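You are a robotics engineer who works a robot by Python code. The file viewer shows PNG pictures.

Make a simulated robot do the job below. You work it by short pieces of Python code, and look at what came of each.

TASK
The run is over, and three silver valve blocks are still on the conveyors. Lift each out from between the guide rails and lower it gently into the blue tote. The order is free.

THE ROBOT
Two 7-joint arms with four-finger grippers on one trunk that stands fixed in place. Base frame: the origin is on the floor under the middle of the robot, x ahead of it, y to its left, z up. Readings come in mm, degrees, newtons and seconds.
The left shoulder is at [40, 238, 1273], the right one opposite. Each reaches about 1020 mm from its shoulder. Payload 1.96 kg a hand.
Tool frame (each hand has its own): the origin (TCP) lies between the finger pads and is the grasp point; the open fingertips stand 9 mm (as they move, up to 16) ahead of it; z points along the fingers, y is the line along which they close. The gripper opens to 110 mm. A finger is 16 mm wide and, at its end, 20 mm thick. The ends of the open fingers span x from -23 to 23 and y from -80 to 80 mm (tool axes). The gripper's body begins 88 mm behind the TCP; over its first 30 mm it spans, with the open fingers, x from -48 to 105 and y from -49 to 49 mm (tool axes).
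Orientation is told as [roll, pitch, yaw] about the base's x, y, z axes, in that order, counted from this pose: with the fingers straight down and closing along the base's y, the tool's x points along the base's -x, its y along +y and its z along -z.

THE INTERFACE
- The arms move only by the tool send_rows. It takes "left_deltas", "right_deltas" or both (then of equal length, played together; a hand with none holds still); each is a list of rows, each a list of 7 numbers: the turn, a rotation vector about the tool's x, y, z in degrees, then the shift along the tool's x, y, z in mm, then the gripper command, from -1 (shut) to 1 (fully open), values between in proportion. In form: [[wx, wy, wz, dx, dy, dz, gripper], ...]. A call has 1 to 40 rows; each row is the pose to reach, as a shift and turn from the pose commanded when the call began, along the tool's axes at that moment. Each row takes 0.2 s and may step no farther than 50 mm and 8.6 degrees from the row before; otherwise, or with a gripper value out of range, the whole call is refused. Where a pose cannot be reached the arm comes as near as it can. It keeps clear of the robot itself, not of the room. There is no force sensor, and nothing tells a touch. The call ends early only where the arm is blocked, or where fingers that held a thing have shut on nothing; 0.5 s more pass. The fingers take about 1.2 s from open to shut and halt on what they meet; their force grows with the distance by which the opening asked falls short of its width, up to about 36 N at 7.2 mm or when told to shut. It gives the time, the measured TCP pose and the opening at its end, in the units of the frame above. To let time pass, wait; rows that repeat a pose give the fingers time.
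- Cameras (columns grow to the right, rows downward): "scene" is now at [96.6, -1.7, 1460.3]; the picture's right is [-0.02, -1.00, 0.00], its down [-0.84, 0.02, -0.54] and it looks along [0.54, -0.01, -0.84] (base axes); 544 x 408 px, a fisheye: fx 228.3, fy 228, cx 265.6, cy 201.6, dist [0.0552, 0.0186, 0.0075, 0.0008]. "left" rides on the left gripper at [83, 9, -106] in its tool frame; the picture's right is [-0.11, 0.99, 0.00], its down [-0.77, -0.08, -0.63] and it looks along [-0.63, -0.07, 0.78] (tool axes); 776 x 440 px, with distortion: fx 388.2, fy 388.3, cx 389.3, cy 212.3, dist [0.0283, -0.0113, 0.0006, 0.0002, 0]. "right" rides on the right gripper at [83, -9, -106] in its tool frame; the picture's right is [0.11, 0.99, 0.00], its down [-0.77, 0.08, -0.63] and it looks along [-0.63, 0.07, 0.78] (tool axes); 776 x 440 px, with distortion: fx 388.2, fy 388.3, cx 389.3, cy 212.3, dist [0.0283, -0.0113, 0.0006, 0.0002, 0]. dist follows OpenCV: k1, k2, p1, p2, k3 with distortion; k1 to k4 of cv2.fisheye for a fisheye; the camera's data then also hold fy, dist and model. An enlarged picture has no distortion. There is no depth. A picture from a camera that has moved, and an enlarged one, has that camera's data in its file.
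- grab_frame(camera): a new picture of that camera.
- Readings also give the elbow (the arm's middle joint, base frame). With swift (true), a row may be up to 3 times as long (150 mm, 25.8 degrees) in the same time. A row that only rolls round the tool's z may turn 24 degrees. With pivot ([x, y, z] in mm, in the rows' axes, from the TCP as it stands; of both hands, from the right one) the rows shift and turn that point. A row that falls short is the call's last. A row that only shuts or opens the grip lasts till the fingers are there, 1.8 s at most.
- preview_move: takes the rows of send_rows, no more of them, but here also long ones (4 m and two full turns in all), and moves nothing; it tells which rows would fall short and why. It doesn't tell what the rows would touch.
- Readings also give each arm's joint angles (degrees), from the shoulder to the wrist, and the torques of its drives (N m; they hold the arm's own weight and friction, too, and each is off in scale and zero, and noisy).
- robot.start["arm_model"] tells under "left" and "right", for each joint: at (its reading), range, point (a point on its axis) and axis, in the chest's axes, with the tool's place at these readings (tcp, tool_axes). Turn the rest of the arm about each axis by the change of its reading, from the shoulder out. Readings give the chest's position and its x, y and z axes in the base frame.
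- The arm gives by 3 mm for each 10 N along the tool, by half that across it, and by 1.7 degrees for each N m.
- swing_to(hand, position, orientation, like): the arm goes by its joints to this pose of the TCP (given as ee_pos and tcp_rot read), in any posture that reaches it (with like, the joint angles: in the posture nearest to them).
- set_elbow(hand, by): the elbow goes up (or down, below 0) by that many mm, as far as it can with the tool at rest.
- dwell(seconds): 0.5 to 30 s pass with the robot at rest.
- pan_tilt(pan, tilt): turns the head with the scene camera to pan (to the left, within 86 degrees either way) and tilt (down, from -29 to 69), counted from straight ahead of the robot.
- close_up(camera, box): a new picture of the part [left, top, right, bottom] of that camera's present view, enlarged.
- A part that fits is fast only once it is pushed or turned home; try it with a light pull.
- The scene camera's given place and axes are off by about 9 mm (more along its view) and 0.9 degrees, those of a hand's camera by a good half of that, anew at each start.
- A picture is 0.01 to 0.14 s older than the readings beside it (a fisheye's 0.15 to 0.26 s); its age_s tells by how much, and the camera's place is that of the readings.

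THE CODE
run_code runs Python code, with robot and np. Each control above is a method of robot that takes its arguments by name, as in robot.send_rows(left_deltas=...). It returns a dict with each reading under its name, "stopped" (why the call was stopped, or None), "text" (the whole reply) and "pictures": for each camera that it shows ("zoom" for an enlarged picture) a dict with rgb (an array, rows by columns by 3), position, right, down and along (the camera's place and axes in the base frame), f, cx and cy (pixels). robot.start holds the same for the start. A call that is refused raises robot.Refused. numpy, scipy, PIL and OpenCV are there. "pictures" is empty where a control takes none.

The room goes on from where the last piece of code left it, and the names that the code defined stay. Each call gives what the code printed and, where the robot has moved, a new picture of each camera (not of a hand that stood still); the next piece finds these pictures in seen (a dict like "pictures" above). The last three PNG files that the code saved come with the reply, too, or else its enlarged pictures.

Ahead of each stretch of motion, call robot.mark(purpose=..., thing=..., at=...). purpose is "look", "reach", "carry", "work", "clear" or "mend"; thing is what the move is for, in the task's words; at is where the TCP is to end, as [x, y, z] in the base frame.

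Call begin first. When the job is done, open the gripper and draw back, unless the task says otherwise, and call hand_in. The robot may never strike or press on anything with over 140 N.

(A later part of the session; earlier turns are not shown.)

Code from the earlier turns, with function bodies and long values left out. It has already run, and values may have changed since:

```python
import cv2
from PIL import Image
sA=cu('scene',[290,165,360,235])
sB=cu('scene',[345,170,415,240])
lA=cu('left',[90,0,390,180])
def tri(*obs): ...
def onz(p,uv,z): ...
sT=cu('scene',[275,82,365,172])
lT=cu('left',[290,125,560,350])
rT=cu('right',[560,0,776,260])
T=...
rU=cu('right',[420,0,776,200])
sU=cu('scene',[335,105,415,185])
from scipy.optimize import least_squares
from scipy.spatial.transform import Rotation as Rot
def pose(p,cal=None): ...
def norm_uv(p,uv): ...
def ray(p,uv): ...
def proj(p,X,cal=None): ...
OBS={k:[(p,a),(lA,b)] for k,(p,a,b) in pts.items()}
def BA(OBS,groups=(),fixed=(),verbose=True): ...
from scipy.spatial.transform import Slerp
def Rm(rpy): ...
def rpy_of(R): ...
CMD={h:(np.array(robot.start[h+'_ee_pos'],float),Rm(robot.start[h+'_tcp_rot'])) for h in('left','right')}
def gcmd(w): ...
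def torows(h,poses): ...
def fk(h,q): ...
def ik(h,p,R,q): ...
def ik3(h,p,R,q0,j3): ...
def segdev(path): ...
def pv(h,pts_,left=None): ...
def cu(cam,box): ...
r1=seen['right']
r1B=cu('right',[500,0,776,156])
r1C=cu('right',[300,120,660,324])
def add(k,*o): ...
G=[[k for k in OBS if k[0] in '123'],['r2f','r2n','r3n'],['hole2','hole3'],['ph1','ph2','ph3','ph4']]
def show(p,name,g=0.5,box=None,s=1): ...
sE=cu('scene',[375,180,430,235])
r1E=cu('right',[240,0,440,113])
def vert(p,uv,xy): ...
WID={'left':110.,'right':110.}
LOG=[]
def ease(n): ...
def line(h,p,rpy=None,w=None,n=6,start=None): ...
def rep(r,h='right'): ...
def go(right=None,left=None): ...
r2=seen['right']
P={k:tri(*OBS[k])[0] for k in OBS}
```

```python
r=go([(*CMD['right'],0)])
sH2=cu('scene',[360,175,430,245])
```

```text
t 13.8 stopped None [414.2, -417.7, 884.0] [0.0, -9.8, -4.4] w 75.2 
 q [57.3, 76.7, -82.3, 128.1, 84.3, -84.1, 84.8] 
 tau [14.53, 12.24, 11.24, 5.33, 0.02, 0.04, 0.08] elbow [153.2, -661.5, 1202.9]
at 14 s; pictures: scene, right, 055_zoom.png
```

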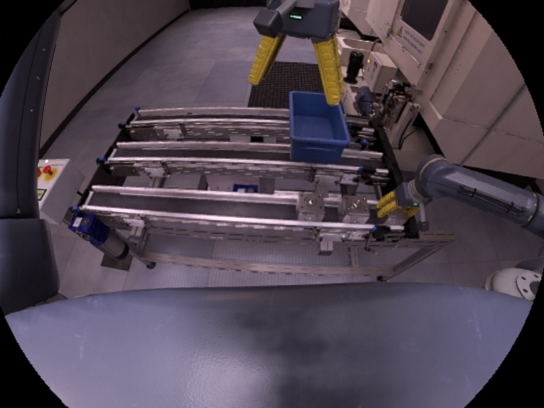

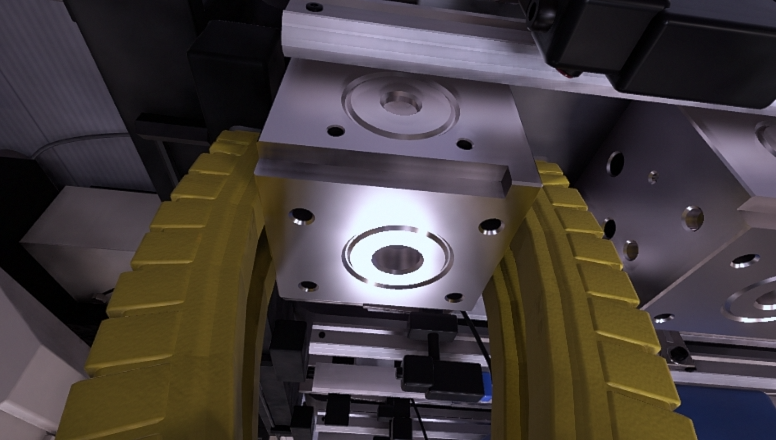

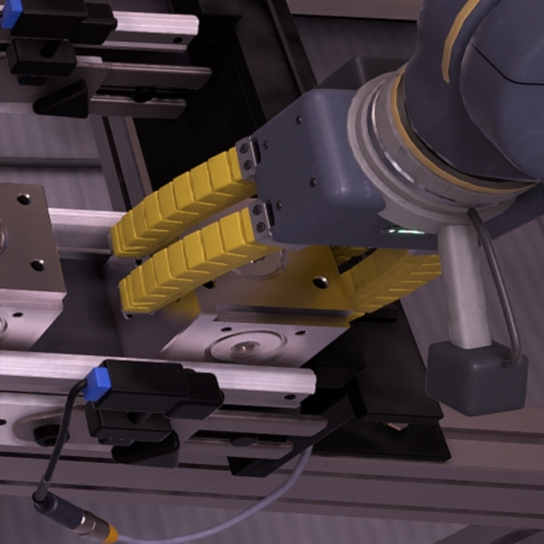

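```python
r3=seen['right'];r3['cam']='right'
robot.mark(purpose='carry',thing='right silver valve block',at=[848,-207,921])
r=go(line('right',[415,-417.8,965],n=6))
```

```text
t 16.2 stopped None [413.4, -418.3, 966.0] [0.0, -9.9, -4.5] w 75.2 
 q [65.2, 79.6, -77.8, 132.6, 98.2, -94.4, 87.3] 
 tau [15.97, 9.59, 13.54, 3.99, -0.32, -0.1, 0.01] elbow [146.7, -666.9, 1233.6]
at 16 s; pictures: scene, right
```

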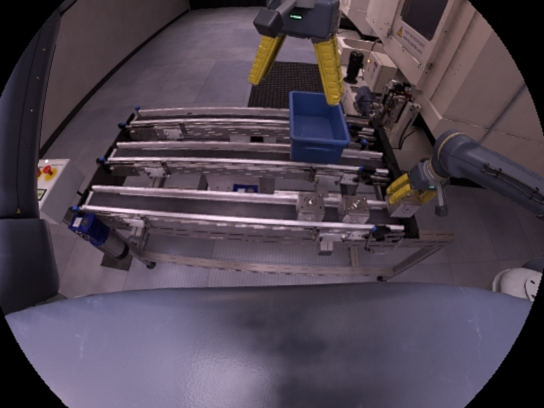

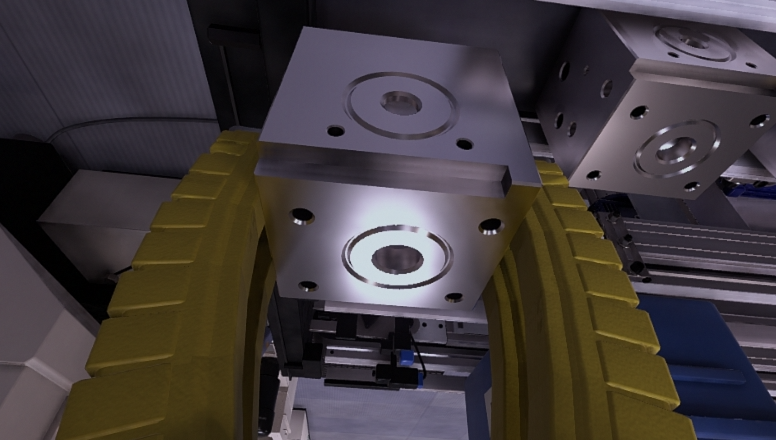

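```python
r4=seen['right'];r4['cam']='right'
a=onz(r3,(542,186),904);b=onz(r3,(255,175),904);print(a,b,vert(r3,(499,55),a),vert(r3,(303,27),b))
print('bot2FR',vert(r4,(535,110),P['2cFR']))
for k,uv in {'2NR':(640,112),'2NL':(761,120.5),'2FR':(594,175),'2FL':(692,187)}.items(): print(k,proj(r4,P[k]),uv)
for k,o in T.items():
    if 'rim' in k: print(k,*tri(*o))
def rect(c,yaw,a,b,z):
    Rz=Rot.from_euler('z',yaw,degrees=True).as_matrix()
    return [np.array([c[0],c[1],z])+Rz@np.array([i*a,j*b,0]) for i,j in((-1,-1),(1,-1),(1,1),(-1,1))]
# inner rim edges: side 0 right,1 far,2 left,3 near
E=[(sT,2,(105,130)),(sT,2,(106,330)),(sT,3,(140,358)),(sT,3,(370,368)),(sT,1,(130,99)),(sT,1,(270,105)),(sT,0,(363,200)),(sT,0,(393,340)),
(lT,3,(220,196)),(lT,3,(400,119)),(lT,2,(452,150)),(lT,2,(548,330)),(lT,1,(530,367)),(lT,1,(390,410)),(lT,0,(215,238)),(lT,0,(345,394)),
(rT,0,(686,110)),(rT,0,(611,390)),(rT,1,(650,413)),(rT,1,(760,399)),(rT,3,(750,42))]
def ed(p,A,B,uv):
    a=proj(p,A);b=proj(p,B);d=(b-a)/np.linalg.norm(b-a);v=np.array(uv)-a;return d[0]*v[1]-d[1]*v[0]
def fr(x):
    C=rect(x[:2],x[2],x[3],x[4],x[5]);return [ed(p,C[s],C[(s+1)%4],uv) for p,s,uv in E]
s=least_squares(fr,[765,-200,-5,138,88,985]);print(s.x,s.fun);RIM=s.x
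def over(p,name,polys,g=0.6):
    a=np.ascontiguousarray((255*(p['rgb']/255.)**g).astype(np.uint8))
    for C,col in polys:
        for i in range(len(C)):
            A,B=C[i],C[(i+1)%len(C)]
            q=np.array([proj(p,A+(B-A)*t) for t in np.linspace(0,1,12)])
            cv2.polylines(a,[(q*16).astype(np.int32)],False,col,1,cv2.LINE_AA,4)
    Image.fromarray(a).save(name)
print('floor',onz(sT,(302,249),868),onz(lT,(361,310),868),onz(sT,(108,241),868),onz(lT,(263,178),868),onz(lT,(508,262),868))
print('outer bottom',onz(sT,(100,491),864),onz(sT,(325,502),864),onz(lT,(395,27),864),onz(lT,(225,102),864))
pol=[(rect(RIM[:2],*RIM[2:]),(255,0,0)),(rect(RIM[:2],RIM[2],130,80,868),(0,255,0))]
over(sT,'a.png',pol);over(lT,'b.png',pol);over(r1,'c.png',pol)
```

```text
[ 383.1 -378.   904. ] [ 383.  -452.8  904. ] (np.float64(833.3), array([-1.2,  0.4])) (np.float64(817.4), array([4.6, 1.6]))
bot2FR (np.float64(832.3), array([ 0.4, -0.2]))
2NR [639.4 113.8] (640, 112)
2NL [759.2 121.7] (761, 120.5)
2FR [593.7 176.2] (594, 175)
2FL [691.4 186.9] (692, 187)
rim in NL [641.8 -98.4 980.6] [0.7, 0.7]
rim in NR [ 623.7 -273.8  984.2] [0.7, 0.2, 0.7]
rim in FL [ 905.7 -121.4  990. ] [0.2, 0.2]
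rim in FR [ 897.7 -297.9  985.3] [1.1, 1.1]
[ 770.9 -197.9   -4.9  140.2   87.7  984.1] [-0.6 -0.1  0.3  0.1 -0.7 -1.5 -0.3  0.9  0.7  1.5  0.4  0.2 -3.1 -2.2
 -1.   2.2 -0.5 -0.8  0.5  6.  -1.9]
floor [ 896.4 -294.2  868. ] [ 894.  -294.1  868. ] [ 909.8 -137.2  868. ] [ 702.9 -276.5  868. ] [ 910.9 -144.   868. ]
outer bottom [ 639.7 -107.3  864. ] [ 626.3 -261.8  864. ] [ 641.  -112.7  864. ] [ 625.5 -258.3  864. ]
at 16 s; pictures: a.png, b.png, c.png
```

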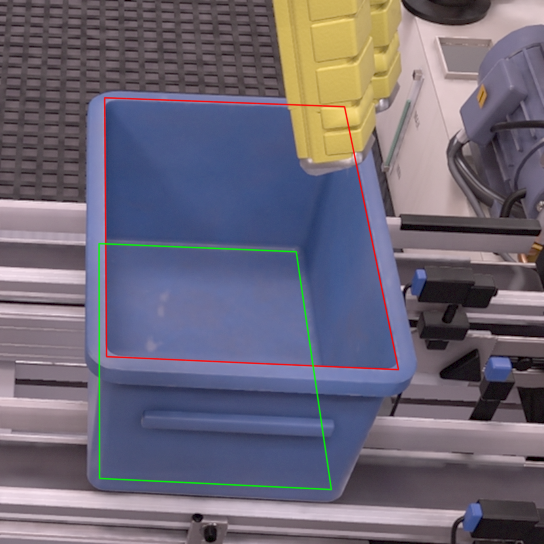

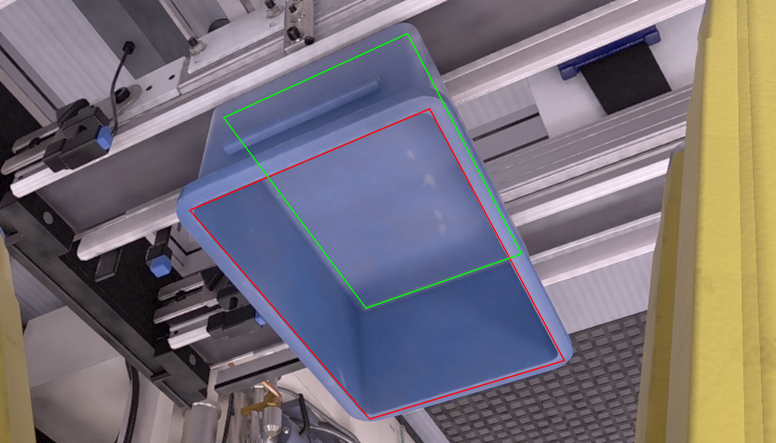

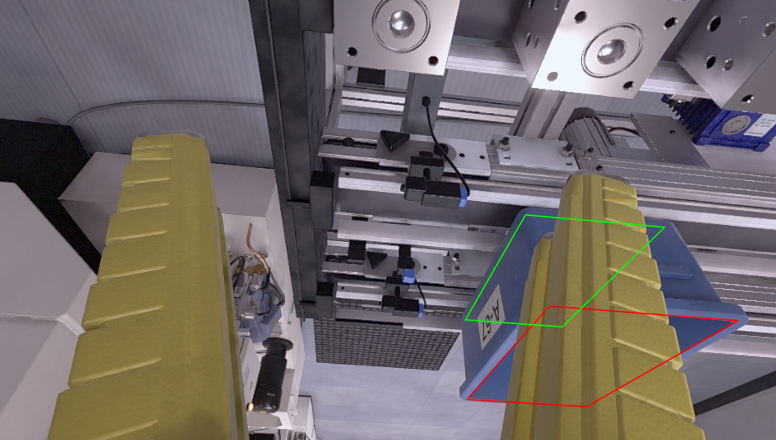

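```python
from scipy.interpolate import BSpline
def curve(h,ctrl,rpy=None,w=None,step=40,ramp=3,rot=(0,1),wspan=None,n=None):
    p0,Ra=CMD[h];C=np.array([p0,*ctrl],float);k=min(2,len(C)-1)
    kn=np.r_[[0]*k,np.linspace(0,1,len(C)-k+1),[1]*k]
    Q=BSpline(kn,C,k)(np.linspace(0,1,600));S=np.r_[0,np.cumsum(np.linalg.norm(np.diff(Q,axis=0),axis=1))]
    n=n or int(np.ceil(S[-1]/step+ramp))
    i=np.arange(n)+.5;v=np.minimum(1,np.minimum(i,n-i)/ramp);f=np.cumsum(v)/v.sum()
    Rb=Ra if rpy is None else Rm(rpy);sl=Slerp([0,1],Rot.from_matrix([Ra,Rb]));out=[]
    sm=lambda x,a:(lambda t:t*t*(3-2*t))(np.clip((x-a[0])/(a[1]-a[0]),0,1))
    for x in f:
        p=np.array([np.interp(x*S[-1],S,Q[:,j]) for j in range(3)])
        ww=WID[h] if w is None else (w if wspan is None or x>=wspan else WID[h])
        out.append((p,sl(sm(x,rot)).as_matrix(),ww))
    return out
ps=curve('right',[(440,-405,1065),(700,-225,1072),(852,-205.5,1068),(853,-205.5,1045)],[0,-10,-4.9])
for p in ps: print(p[0])
r=go(ps)
sI=cu('scene',[270,70,370,170])
```

```text
[ 416.7 -416.9  971.2]
[ 423.2 -413.2  989.2]
[ 439.1 -403.4 1015.8]
[ 464.7 -386.7 1039.8]
[ 494.5 -366.8 1055.3]
[ 526.  -345.3 1064. ]
[ 558.  -323.3 1068. ]
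[ 590.2 -301.3 1069. ]
[ 623.1 -280.2 1069.7]
[ 656.8 -260.5 1070.3]
[ 691.6 -242.6 1070.7]
[ 727.6 -227.6 1070.7]
[ 765.2 -217.  1070.3]
[ 803.8 -211.7 1068.3]
[ 835.5 -207.7 1062. ]
[ 851.2 -205.7 1051.2]
[ 853.  -205.5 1045. ]
t 20.2 stopped None [854.0, -205.3, 1043.0] [-0.2, -9.9, -4.9] w 75.2 
 q [85.5, 10.3, -72.3, 31.4, 101.6, -103.9, 57.2] 
 tau [46.59, 0.9, 7.27, 6.3, -0.18, 0.22, 0.07] elbow [478.9, -284.6, 1249.2]
at 20 s; pictures: scene, right, 062_zoom.png
```

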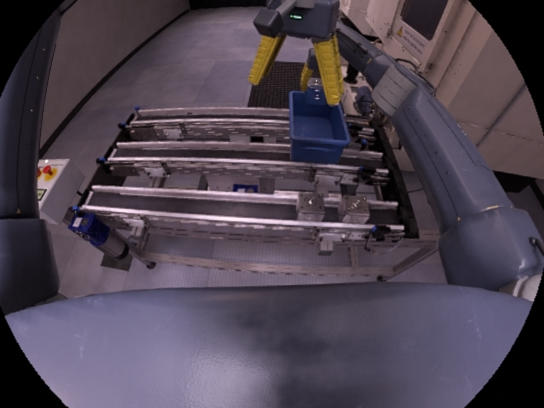

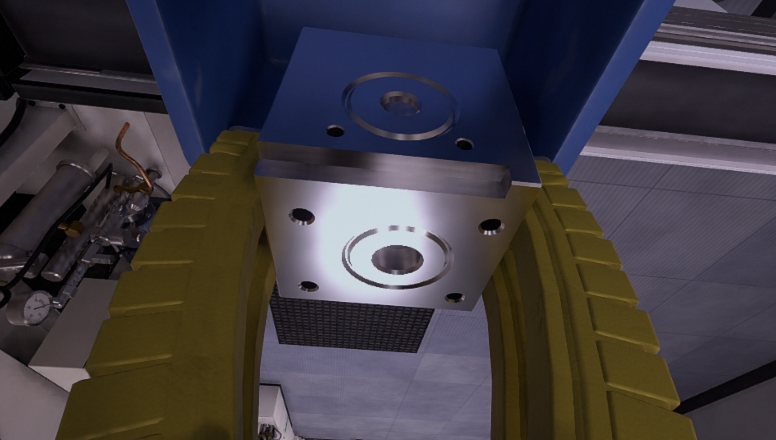

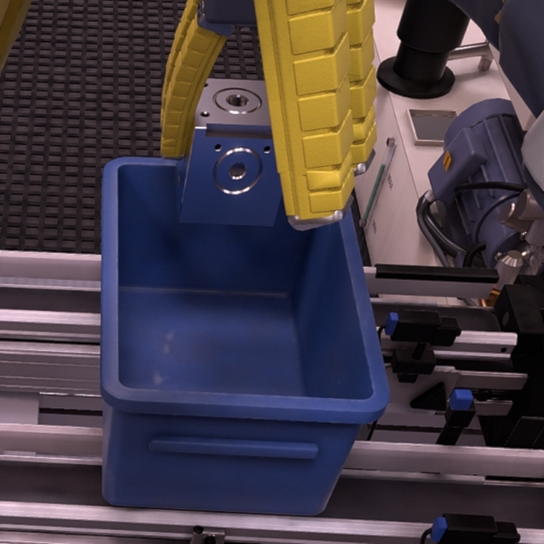

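```python
r5=seen['right'];r5['cam']='right'
r5A=cu('right',[100,0,700,340])
def blockpolys(c,yaw,ztop): return [(rect(c,yaw,34.5,37.3,ztop),(255,255,0)),(rect(c,yaw,34.5,37.3,ztop-72),(255,255,0))]
pol=[(rect(RIM[:2],*RIM[2:]),(255,0,0)),(rect(RIM[:2],RIM[2],132,83,868),(0,255,0))]
over(r5A,'a.png',pol,0.5);over(sI,'b.png',pol+blockpolys((854.4,-205),-4.9,1063));show(r5A,'c.png',0.5)
```

```text
at 20 s; pictures: a.png, b.png, c.png
```

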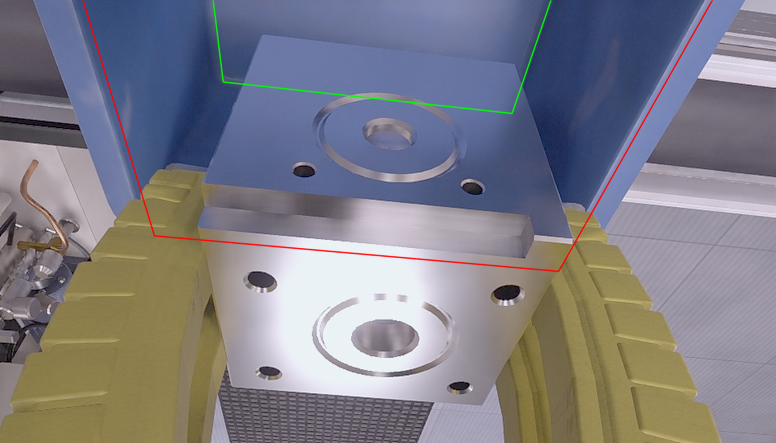

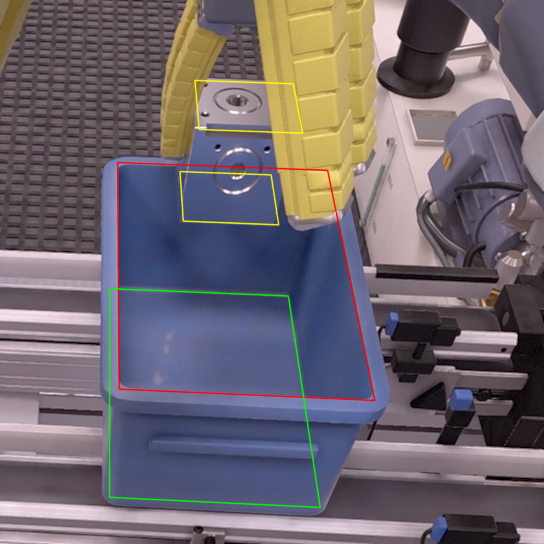

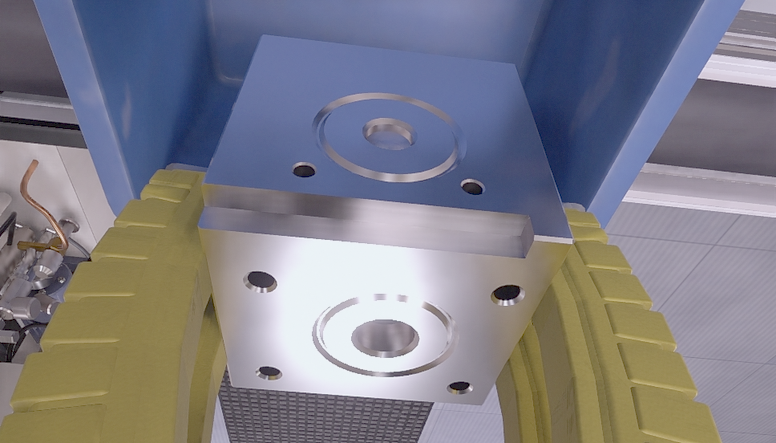

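```python
def lower(h,xy,z,n=6):
    ps=[];p0,R=CMD[h];top=np.array([*xy,z+12.])
    f=np.cumsum([.5,1.2,1.6,1.6,1.2,.7,.35]);f/=f[-1]
    for s in f: ps.append((p0+(top-p0)*s,R,WID[h]))
    for d in (8.5,5.5,3,1.2,0): ps.append((np.array([*xy,z+d]),R,WID[h]))
    return ps
r=go(lower('right',(852.5,-205.5),919))
sJ=cu('scene',[280,85,360,165])
```

```text
t 22.8 stopped None [851.7, -205.1, 922.3] [-0.2, -9.9, -4.8] w 75.2 
 q [77.9, 6.0, -71.8, 21.0, 93.2, -89.9, 46.0] 
 tau [38.42, -0.3, 4.85, 5.67, 0.32, 0.2, -0.07] elbow [474.6, -252.9, 1189.6]
at 23 s; pictures: scene, right, 067_zoom.png
```

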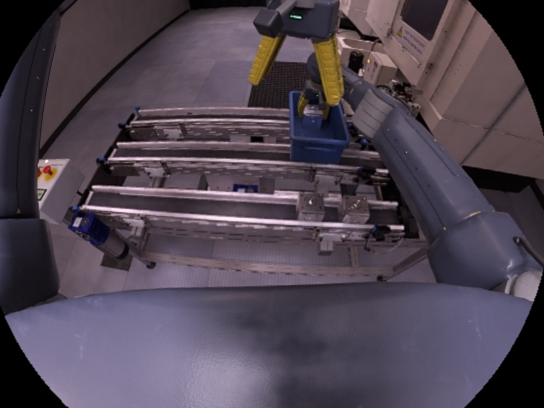

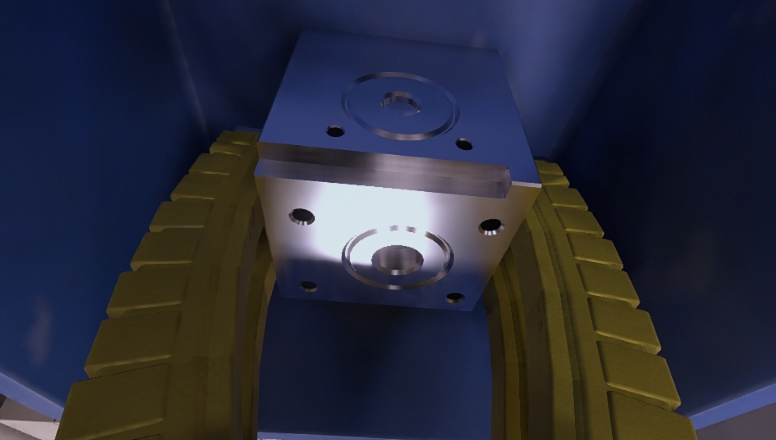

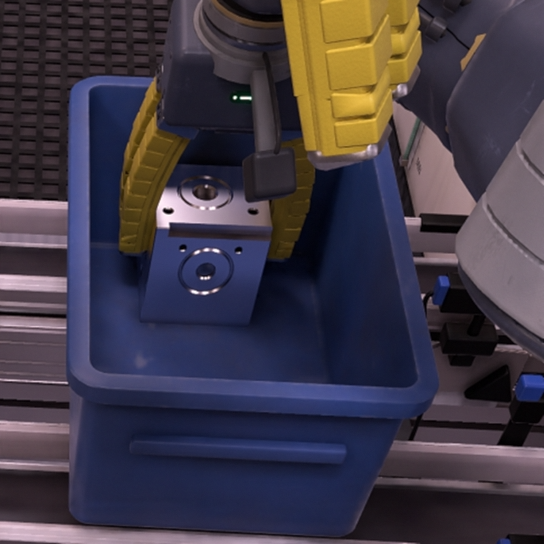

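```python
robot.mark(purpose='clear',thing='right silver valve block',at=[845,-205,1020])
r=go([(*CMD['right'],92)])
sK=cu('scene',[280,85,360,165])
```

```text
t 23.5 stopped None [853.5, -204.3, 919.4] [-0.2, -9.9, -4.8] w 93.1 
 q [77.8, 5.7, -71.8, 20.1, 93.0, -89.3, 45.4] 
 tau [37.22, 0.91, 3.66, 5.25, -0.03, 0.04, 0.06] elbow [474.6, -251.1, 1188.3]
at 24 s; pictures: scene, right, 071_zoom.png
```

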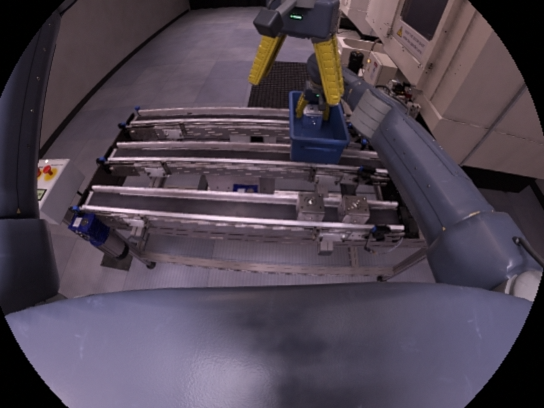

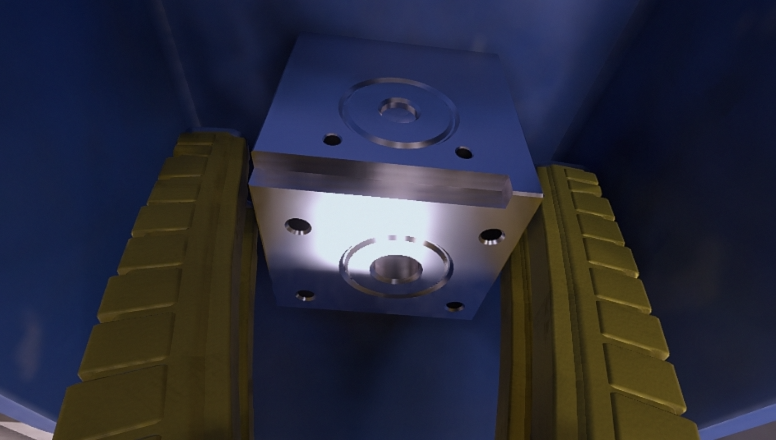

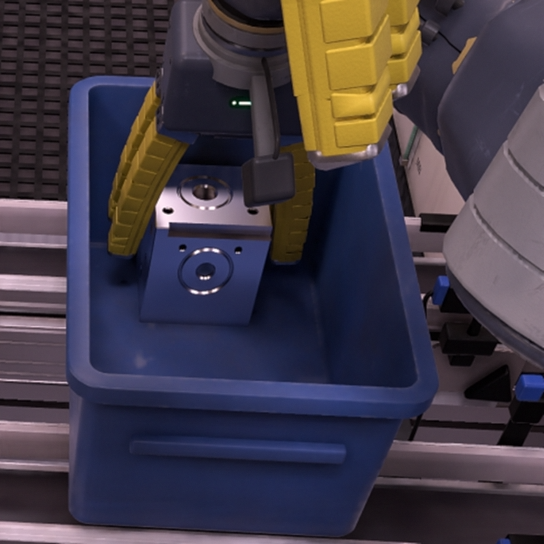

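```python
r6=seen['right'];r6['cam']='right'
print('placed corners',onz(r6,(543,195),942),onz(r6,(250,184),942),onz(r6,(471,320),942),onz(r6,(276,306),942))
r=go(curve('right',[(852,-205.5,975),(835,-206,1005)],ramp=2,n=4))
robot.mark(purpose='reach',thing='middle silver valve block',at=[428,-281,885])
ps=curve('right',[(800,-211,1040),(600,-250,1042),(427.7,-280.8,1030),(427.7,-280.8,940),(427.7,-280.8,884.5)],[0,0,-5.3],w=110,wspan=0.2,rot=(0.05,0.7),step=45)
for p in ps: print(p[0],p[2])
r=go(ps)
```

```text
placed corners [ 821.9 -164.3  942. ] [ 821.2 -238.4  942. ] [ 892.1 -169.9  942. ] [ 885.2 -244.4  942. ]
t 24.8 stopped None [835.8, -205.6, 1006.5] [-0.3, -10.0, -4.8] w 93.1 
 q [81.2, 14.8, -72.2, 42.2, 99.9, -103.1, 62.6] 
 tau [37.5, -0.15, 7.6, 5.02, 0.08, -0.04, 0.07] elbow [469.4, -321.1, 1215.6]
[ 829.8 -206.8 1009.7] 92
[ 812.4 -209.6 1020.9] 92
[ 779.9 -215.3 1032.5] 92
[ 739.1 -223.  1039.1] 92
[ 697.8 -230.9 1041. ] 110
[ 656.5 -238.9 1041.1] 110
[ 615.2 -246.8 1040.5] 110
[ 573.9 -254.5 1039.3] 110
[ 532.6 -262.  1037.2] 110
[ 491.4 -269.4 1033.5] 110
[ 451.8 -276.5 1021.7] 110
[ 427.9 -280.8  989.6] 110
[ 427.7 -280.8  947.6] 110
[ 427.7 -280.8  912.5] 110
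[ 427.7 -280.8  891.5] 110
[ 427.7 -280.8  884.5] 110
t 28.3 stopped None [428.0, -282.0, 885.7] [0.0, 0.1, -5.3] w 109.6 
 q [63.4, 56.8, -84.9, 126.6, 100.0, -102.5, 107.2] 
 tau [18.68, 6.63, 9.69, 5.32, 0.07, 0.03, 0.11] elbow [284.7, -589.6, 1153.9]
at 28 s; pictures: scene, right
```

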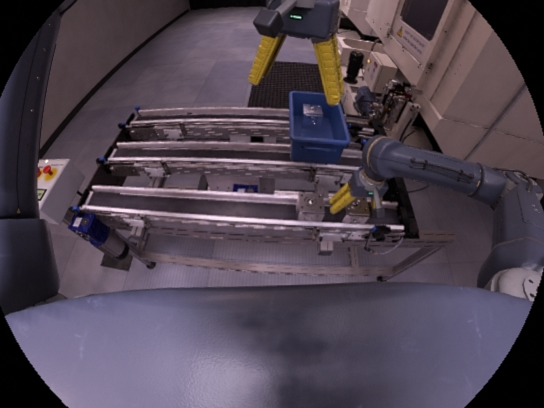

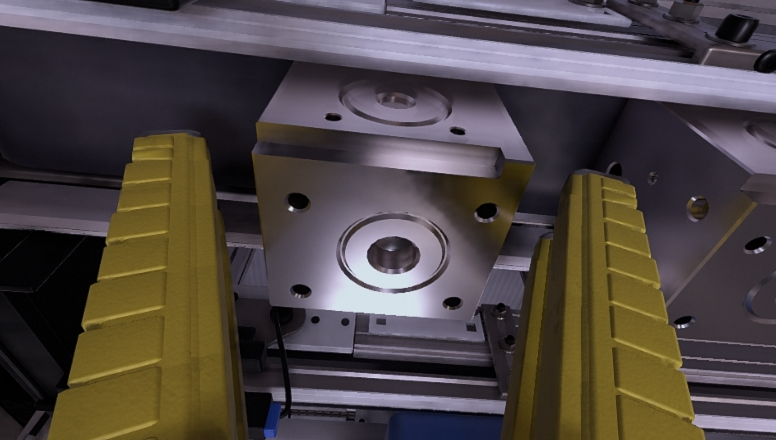

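```python
r7=seen['right'];r7['cam']='right'
for k,uv in {'2NR':(297,203),'2NL':(485.5,213),'2FR':(300,292),'2FL':(452,303.5),'1NR':(758,245),'1FR':(684,322)}.items(): print(k,P[k],onz(r7,uv,904.3))
C=[onz(r7,uv,904.3) for uv in ((534,165),(252,153),(270,305),(471,321))];print(np.array(C),np.mean(C,0))
r=go([(*CMD['right'],0)])
sL=cu('scene',[280,85,360,165])
over(sL,'a.png',pol+blockpolys((854,-204.3),-4.9,942))
```

```text
2NR [ 411.2 -305.3  904.5] [ 410.2 -307.7  904.3]
2NL [ 413.4 -249.8  904.2] [ 412.6 -253.5  904.3]
2FR [ 450.4 -308.8  904. ] [ 449.  -311.5  904.3]
2FL [ 455.2 -254.9  904.5] [ 454.  -258.1  904.3]
1NR [ 423.5 -165.3  904.3] [ 423.2 -168.5  904.3]
1FR [ 462.4 -168.6  905. ] [ 462.1 -171.8  904.3]
[[ 396.2 -243.6  904.3]
 [ 394.2 -317.2  904.3]
 [ 456.3 -323.   904.3]
 [ 464.1 -249.8  904.3]] [ 427.7 -283.4  904.3]
t 30.3 stopped None [427.9, -282.5, 885.3] [0.0, 0.0, -5.0] w 75.2 
 q [63.4, 56.8, -84.9, 126.6, 99.9, -102.5, 107.1] 
 tau [21.54, 7.13, 12.1, 6.08, 0.26, -0.08, 0.07] elbow [284.3, -590.6, 1155.0]
at 30 s; pictures: scene, right, a.png
```

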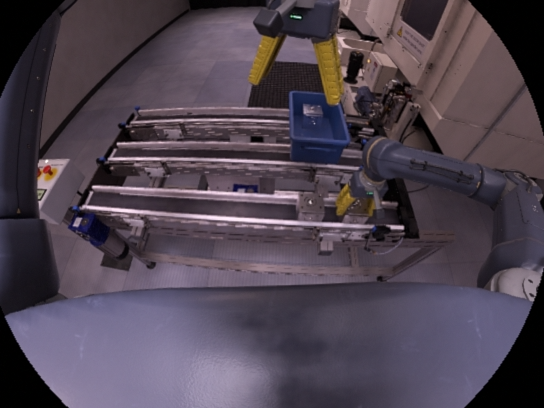

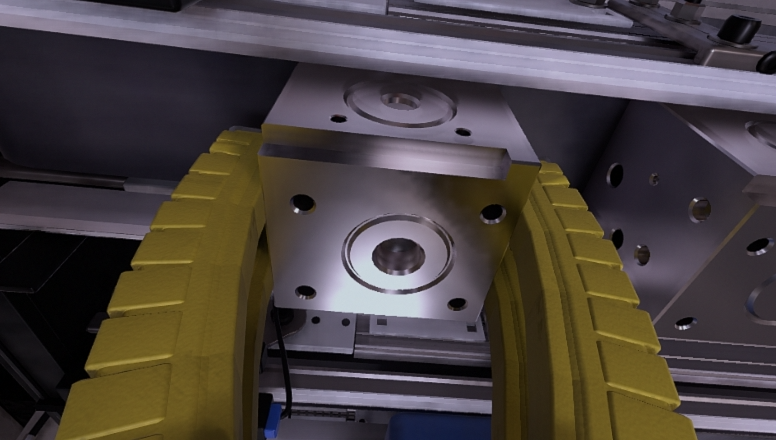

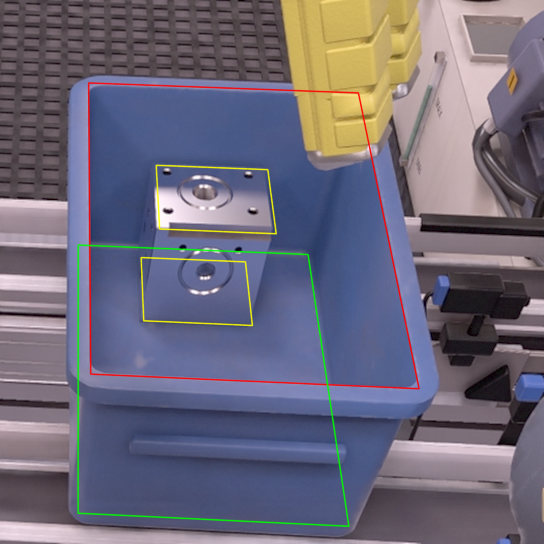

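```python
r8=seen['right'];r8['cam']='right'
robot.mark(purpose='carry',thing='middle silver valve block',at=[772,-198,923])
ps=curve('right',[(427.7,-281.3,920),(427.7,-281.3,960),(470,-270,1068),(680,-215,1072),(772,-198,1068),(772,-198,1045)],[0,0,-4.9],step=38,ramp=4,rot=(0.3,0.9))
for p in ps: print(p[0],p[2])
r=go(ps)
sM=cu('scene',[270,70,370,170])
r9=robot.grab_frame(camera='right')['pictures']['right'];r9['cam']='right'
over(r9,'a.png',pol+blockpolys((854,-204.3),-4.9,942));over(sM,'b.png',pol+blockpolys(r['right_ee_pos'],-4.9,r['right_ee_pos'][2]+19))
```

```text
[ 427.7 -280.9  888.9] 0
[ 427.7 -281.   902.2] 0
[ 427.7 -281.2  924.4] 0
[ 429.7 -280.8  955.3] 0
[ 439.6 -278.1  989.3] 0
[ 452.6 -274.6 1022.1] 0
[ 476.5 -268.4 1047.2] 0
[ 507.9 -260.1 1061.1] 0
[ 541.6 -251.3 1067.8] 0
[ 575.8 -242.3 1070. ] 0
[ 610.2 -233.4 1070.6] 0
[ 644.6 -224.8 1070.9] 0
[ 679.1 -216.5 1071. ] 0
[ 713.8 -208.9 1070.4] 0
[ 744.2 -203.1 1068.1] 0
[ 764.4 -199.4 1060.2] 0
[ 771.5 -198.1 1049.4] 0
[ 772. -198. 1045.] 0
t 32.4 stopped stopped in row 8 (right hand): the held thing left the tool; the commanded pose is now the measured one [475.2, -268.2, 1044.7] [0.0, 0.3, -5.2] w 0.0 
 q [85.2, 54.2, -83.7, 123.8, 127.2, -114.7, 112.6] 
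 tau [22.38, 0.95, 10.9, 1.83, 0.21, -0.11, 0.03] elbow [327.0, -576.8, 1250.1]
time: 32.4
left_ee_pos: [444.4, -56.7, 1268.8]
left_tcp_rot: [-0.1, 0.0, -26.8]
left_width: 110.0
left_joint angles: [120.1, 10.8, -91.5, 103.0, -93.8, 106.1, -149.4]
left_joint torques: [26.08, 3.41, 9.53, -4.59, -0.05, -0.02, 0.06]
left_elbow: [421.3, 289.5, 1492.7]
right_ee_pos: [475.2, -268.2, 1044.7]
right_tcp_rot: [0.0, 0.3, -5.2]
right_width: 0.0
right_joint angles: [85.2, 54.2, -83.7, 123.8, 127.2, -114.7, 112.6]
right_joint torques: [22.38, 0.95, 10.9, 1.83, 0.21, -0.11, 0.03]
right_elbow: [327.0, -576.8, 1250.1]
right joints allow a turn about the tool's z of: [70.0, -310.0]
chest position: [-0.7, 0.6, 1272.5]
chest axes: [[1.0, 0.0, -0.0002], [0.0, 1.0, -0.0002], [0.0002, 0.0002, 1.0]]
head pan, tilt: [-1.3, 57.3]
stopped in row 8 (right hand): the held thing left the tool; the commanded pose is now the measured one
at 32 s; pictures: scene, right, a.png, b.png
```

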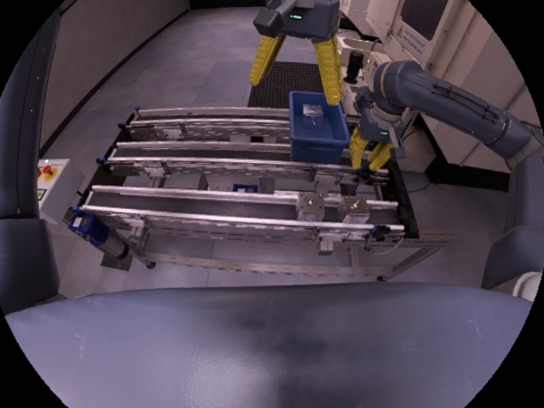

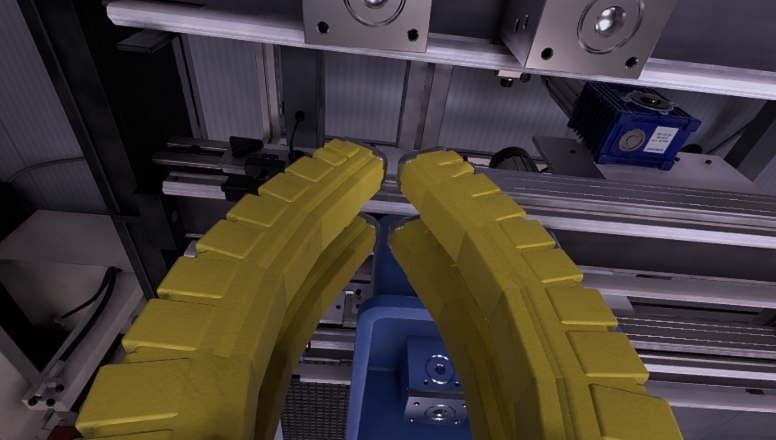

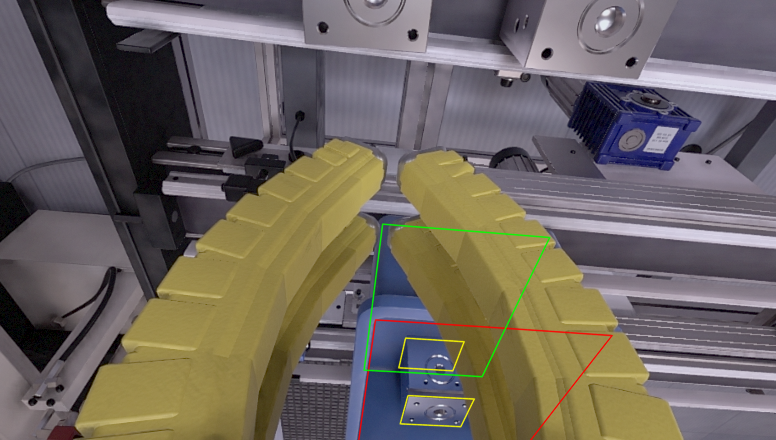

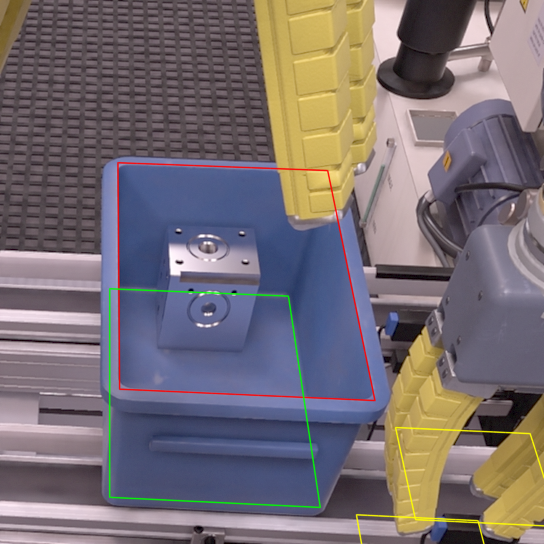

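```python
CMD['right']=(np.array(r['right_ee_pos'],float),Rm(r['right_tcp_rot']));WID['right']=0
sA2=cu('scene',[290,165,360,235]);sB2=cu('scene',[345,170,415,240])
r9A=cu('right',[280,0,680,120])
Image.fromarray(np.hstack([sB['rgb'],sB2['rgb']])).save('a.png');Image.fromarray(np.hstack([sA['rgb'],sA2['rgb']])).save('b.png');show(r9A,'c.png',0.7)
for k,uv in {'2FR':(322.5,28),'2FL':(412.5,35),'1FR':(547,54),'1FL':(632,62)}.items(): print(k,P[k],onz(r9,uv,904.3))
```

```text
2FR [ 450.4 -308.8  904. ] [ 450.4 -306.3  904.3]
2FL [ 455.2 -254.9  904.5] [ 453.1 -252.6  904.3]
1FR [ 462.4 -168.6  905. ] [ 462.6 -168.9  904.3]
1FL [ 466.8 -114.9  905.7] [ 466.6 -114.7  904.3]
at 32 s; pictures: a.png, b.png, c.png
```

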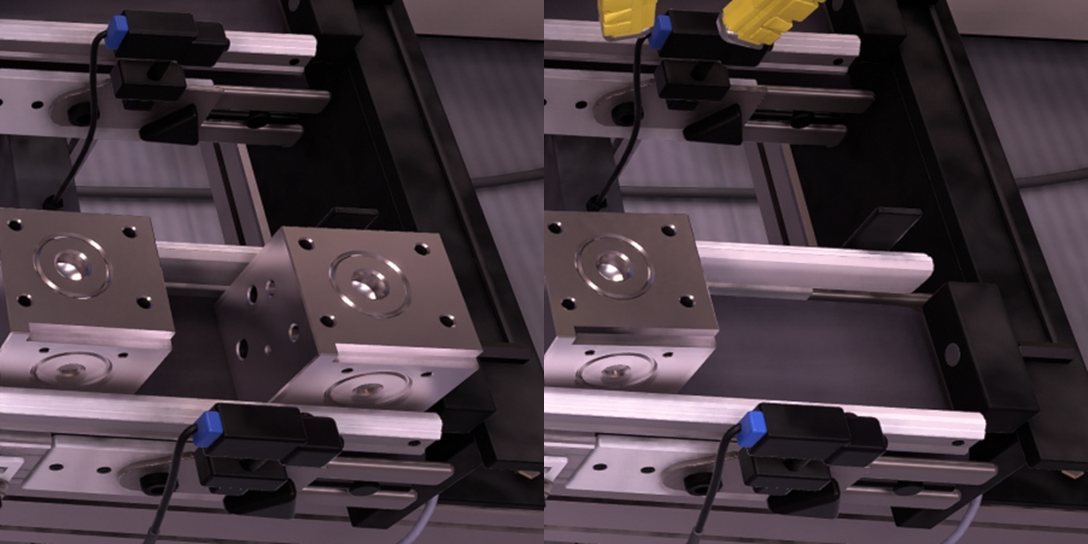

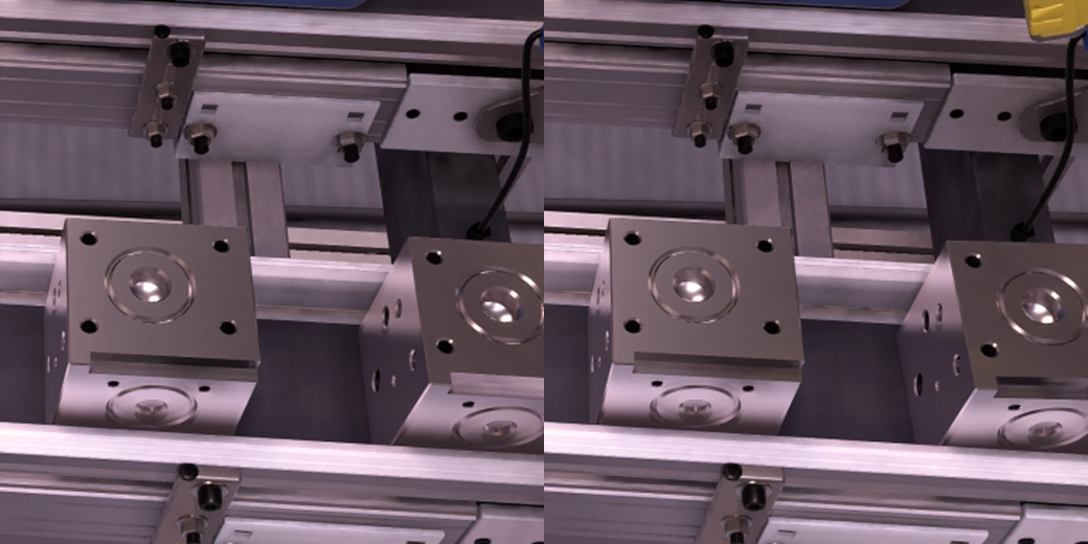

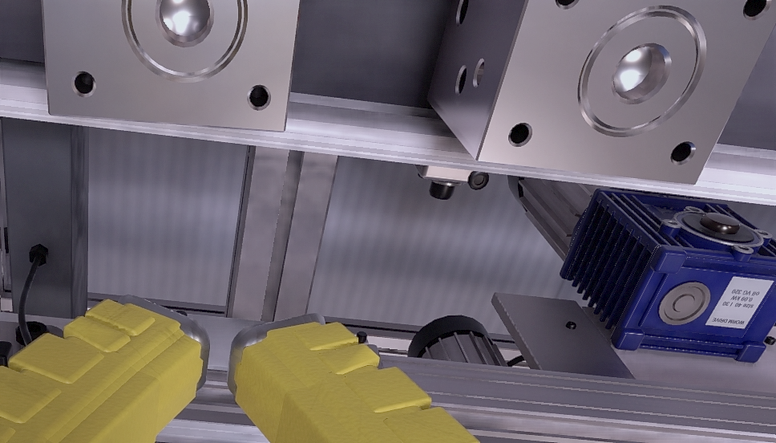

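```python
sR=cu('scene',[368,195,413,240]);r9B=cu('right',[80,0,220,80])
show(sR,'a.png',0.7);show(r9B,'b.png',0.7);show(r8,'c.png',0.6,s=2)
```

```text
at 32 s; pictures: a.png, b.png, c.png
```

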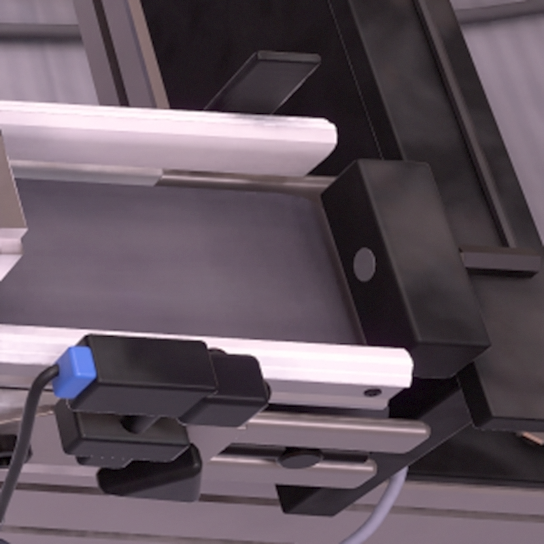

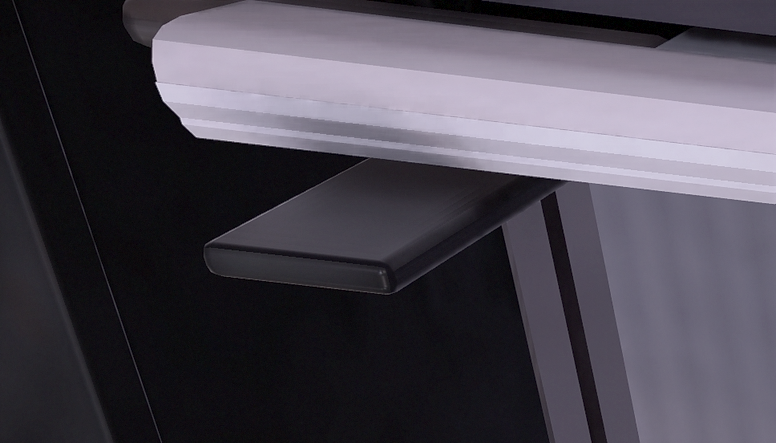

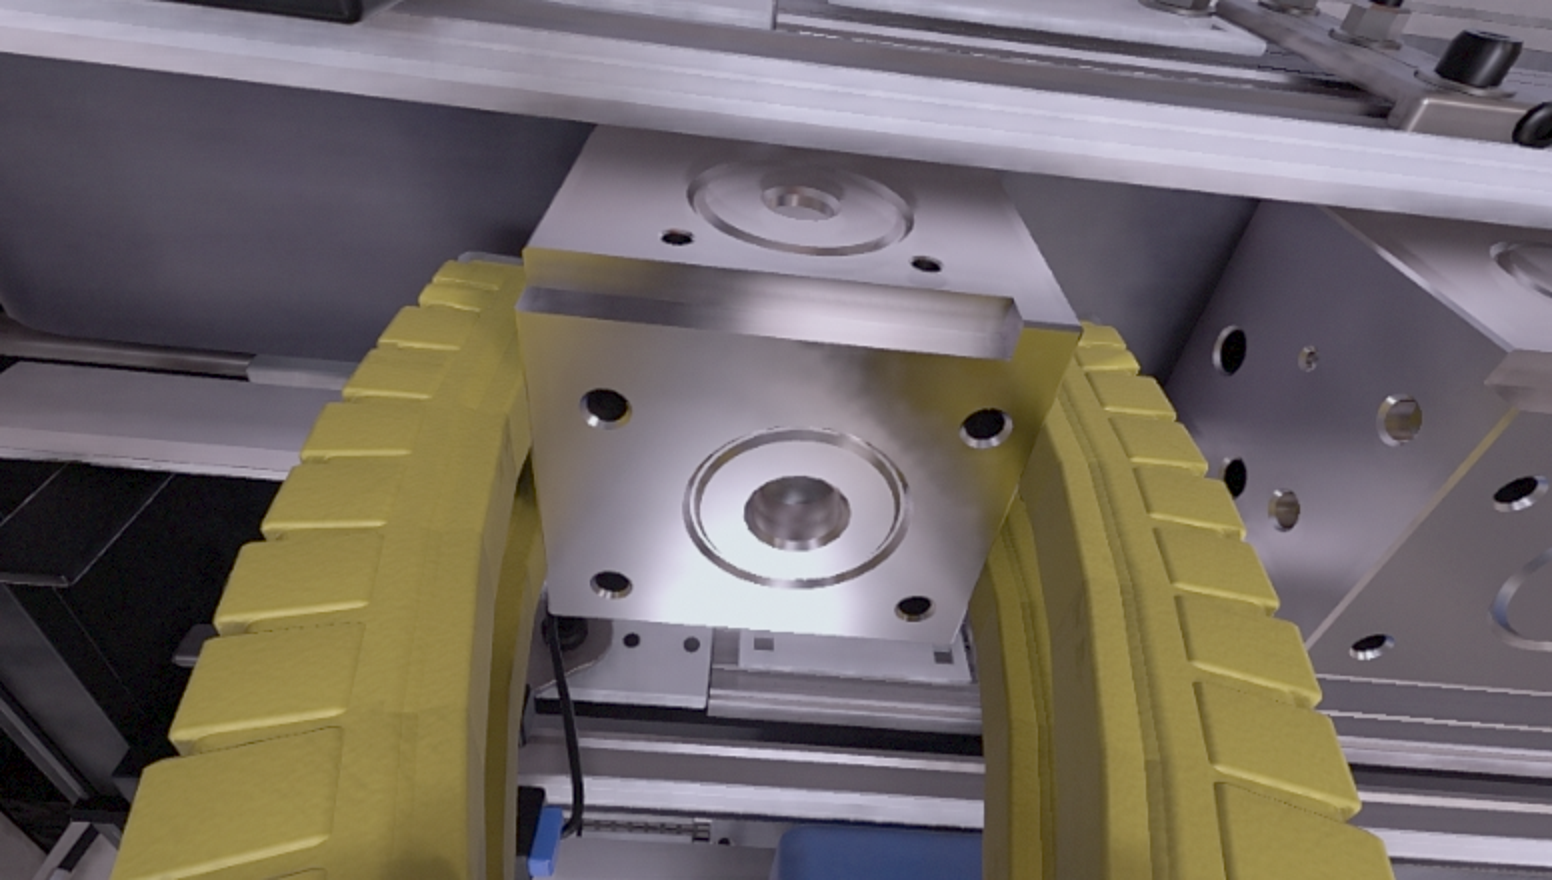

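```python
print('far top far',*tri((sR,(327,118)),(r9B,(196,138))))
print('far top inner',*tri((sR,(336,135)),(r9B,(155,82))))
print('far bot inner',*tri((sR,(303,176)),(r9B,(245,0)),(r8,(10,181))))
print('far mid inner',*tri((sR,(332,150)),(r9B,(153,41))))
print('near top inner',*tri((sR,(405,349)),(r2,(280,55))))
ax=np.array([np.cos(np.radians(-5)),np.sin(np.radians(-5)),0])
print('near inner silhouette u',[round(float(onz(p,uv,863)@ax),1) for p,uv in [(r8,(5,29)),(r8,(297,62)),(r8,(500,85)),(r8,(770,114)),(r2,(285,56)),(r2,(505,84)),(r2,(770,113))]])
print('far top far u',[round(float(onz(p,uv,863)@ax),1) for p,uv in [(r9B,(196,138)),(r9B,(770,203)),(r9A,(5,117)),(r9A,(340,155)),(r9A,(770,203))]])
print('far top inner u',[round(float(onz(p,uv,862)@ax),1) for p,uv in [(r9B,(155,82)),(r9B,(770,152))]])
print('block far u',{k:round(float(P[k]@ax),1) for k in P if k[1:3]=='cF'})
a,b=onz(r9A,(49,114),904.3),onz(r9A,(285,131),904.3);print(a,b,a@ax,b@ax,np.degrees(np.arctan2(-(b-a)[0],(b-a)[1])))
a1,b1=onz(r9A,(478,161),904.3),onz(r9A,(695,184),904.3);print(a1,b1,a1@ax,b1@ax,np.degrees(np.arctan2(-(b1-a1)[0],(b1-a1)[1])))
for x in LOG: print(x['time'],x['right_ee_pos'],x['right_width'],x['right_joint torques'])
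```

```text
far top far [ 461.7 -455.5  862.7] [1.4, 1.4]
far top inner [ 456.  -458.6  860.4] [0.8, 0.8]
far bot inner [ 450.4 -455.9  840.3] [1.0, 0.8, 0.9]
far mid inner [ 452.4 -458.8  856.3] [0.1, 0.1]
near top inner [ 372.3 -450.5  862. ] [0.1, 0.1]
near inner silhouette u [409.9, 409.6, 409.7, 409.9, 409.6, 410.0, 409.4]
far top far u [499.7, 499.7, 500.1, 500.2, 500.2]
far top inner u [493.9, 493.9]
block far u {'1cFL': 484.5, '1cFR': 485.0, '2cFR': 484.2, '2cFL': 485.3, '3cFL': 483.4, '3cFR': 484.2}
[ 459.4 -317.7  904.3] [ 463.  -243.7  904.3] 485.3576287539612 482.4356487981114 -2.7389506697736077
[ 471.  -180.3  904.3] [ 477.  -106.6  904.3] 484.91547511425716 484.4328255276627 -4.625988612504388
12.0 [414.5, -417.2, 883.8] 109.9 [12.39, 11.43, 9.97, 5.28, -0.09, 0.02, 0.02]
13.8 [414.2, -417.7, 884.0] 75.2 [14.53, 12.24, 11.24, 5.33, 0.02, 0.04, 0.08]
16.2 [413.4, -418.3, 966.0] 75.2 [15.97, 9.59, 13.54, 3.99, -0.32, -0.1, 0.01]
20.2 [854.0, -205.3, 1043.0] 75.2 [46.59, 0.9, 7.27, 6.3, -0.18, 0.22, 0.07]
22.8 [851.7, -205.1, 922.3] 75.2 [38.42, -0.3, 4.85, 5.67, 0.32, 0.2, -0.07]
23.5 [853.5, -204.3, 919.4] 93.1 [37.22, 0.91, 3.66, 5.25, -0.03, 0.04, 0.06]
24.8 [835.8, -205.6, 1006.5] 93.1 [37.5, -0.15, 7.6, 5.02, 0.08, -0.04, 0.07]
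28.3 [428.0, -282.0, 885.7] 109.6 [18.68, 6.63, 9.69, 5.32, 0.07, 0.03, 0.11]
30.3 [427.9, -282.5, 885.3] 75.2 [21.54, 7.13, 12.1, 6.08, 0.26, -0.08, 0.07]
32.4 [475.2, -268.2, 1044.7] 0.0 [22.38, 0.95, 10.9, 1.83, 0.21, -0.11, 0.03]
at 32 s; pictures: none, as the robot has not moved
```

```python
def go(right=None,left=None):
    kw={}
    if right: kw['right_deltas']=torows('right',right)
    if left: kw['left_deltas']=torows('left',left)
    pr=robot.preview_move(**kw)['text']
    if 'every row' not in pr: raise RuntimeError(pr)
    r=robot.send_rows(**kw);LOG.append(r)
    for h,ps in (('right',right),('left',left)):
        if ps:
            CMD[h]=(np.array(r[h+'_ee_pos'],float),Rm(r[h+'_tcp_rot'])) if r['stopped'] else (ps[-1][0],ps[-1][1])
            WID[h]=ps[-1][2];rep(r,h)
    return r
robot.mark(purpose='mend',thing='middle silver valve block',at=[427,-280,883])
ps=curve('right',[(427,-280.5,1000),(427,-280.5,940),(427,-280.5,883)],[0,-10,-3.3],w=110,rot=(0,0.6),n=11,ramp=4)
for p in ps: print(p[0],p[2])
r=go(ps)
```

```text
[ 472.9 -268.8 1042.6] 110
[ 466.1 -270.5 1036. ] 110
[ 455.3 -273.3 1024.6] 110
[ 441.5 -276.8 1007.3] 110
[ 429.7 -279.8  985. ] 110
[ 427.  -280.5  959.7] 110
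[ 427.  -280.5  934.1] 110
[ 427.  -280.5  911.8] 110
[ 427.  -280.5  895.8] 110
[ 427.  -280.5  886.2] 110
[ 427.  -280.5  883. ] 110
t 34.8 stopped None [427.4, -281.5, 884.1] [0.1, -10.1, -3.2] w 110.1 
 q [60.9, 58.6, -85.3, 132.6, 86.3, -100.4, 109.7] 
 tau [17.18, 7.2, 9.51, 6.25, -0.15, -0.04, 0.02] elbow [268.7, -600.1, 1148.1]
at 35 s; pictures: scene, right
```

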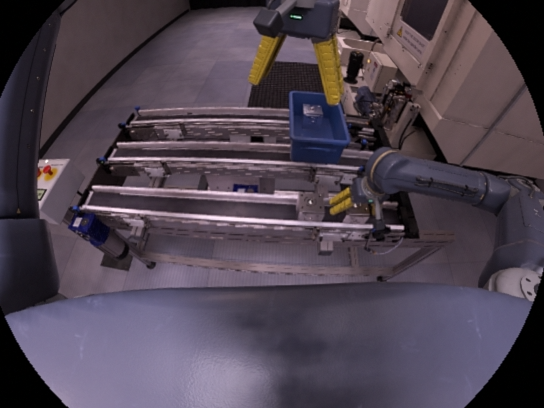

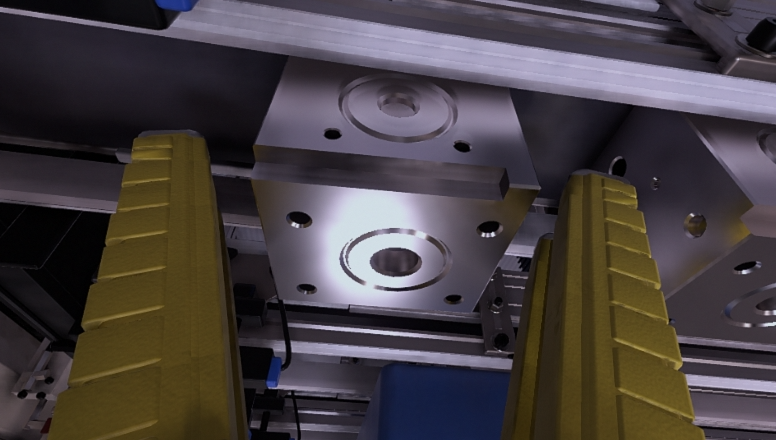

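```python
r=go([(*CMD['right'],0)])
def gf(c):
    p=robot.grab_frame(camera=c)['pictures'][c];p['cam']=c;return p
r10=gf('right')
robot.mark(purpose='carry',thing='middle silver valve block',at=[772,-198,922])
r=go(line('right',[427,-280.5,896],n=4))
r11=gf('right')
Image.fromarray(np.vstack([r10['rgb'],r11['rgb']])).save('a.png')
```

```text
t 36.1 stopped None [427.5, -281.7, 883.6] [0.0, -10.1, -3.2] w 75.2 
 q [60.8, 58.6, -85.3, 132.6, 86.3, -100.4, 109.5] 
 tau [18.39, 7.35, 10.38, 6.54, -0.39, -0.15, 0.1] elbow [265.8, -600.4, 1149.7]
t 38.0 stopped None [426.7, -280.3, 895.3] [0.0, -10.1, -3.2] w 75.2 
 q [62.3, 58.8, -85.1, 133.5, 88.3, -101.5, 110.4] 
 tau [21.33, 6.71, 12.32, 6.74, -0.49, -0.17, -0.02] elbow [270.4, -599.5, 1155.9]
at 38 s; pictures: scene, right, a.png
```

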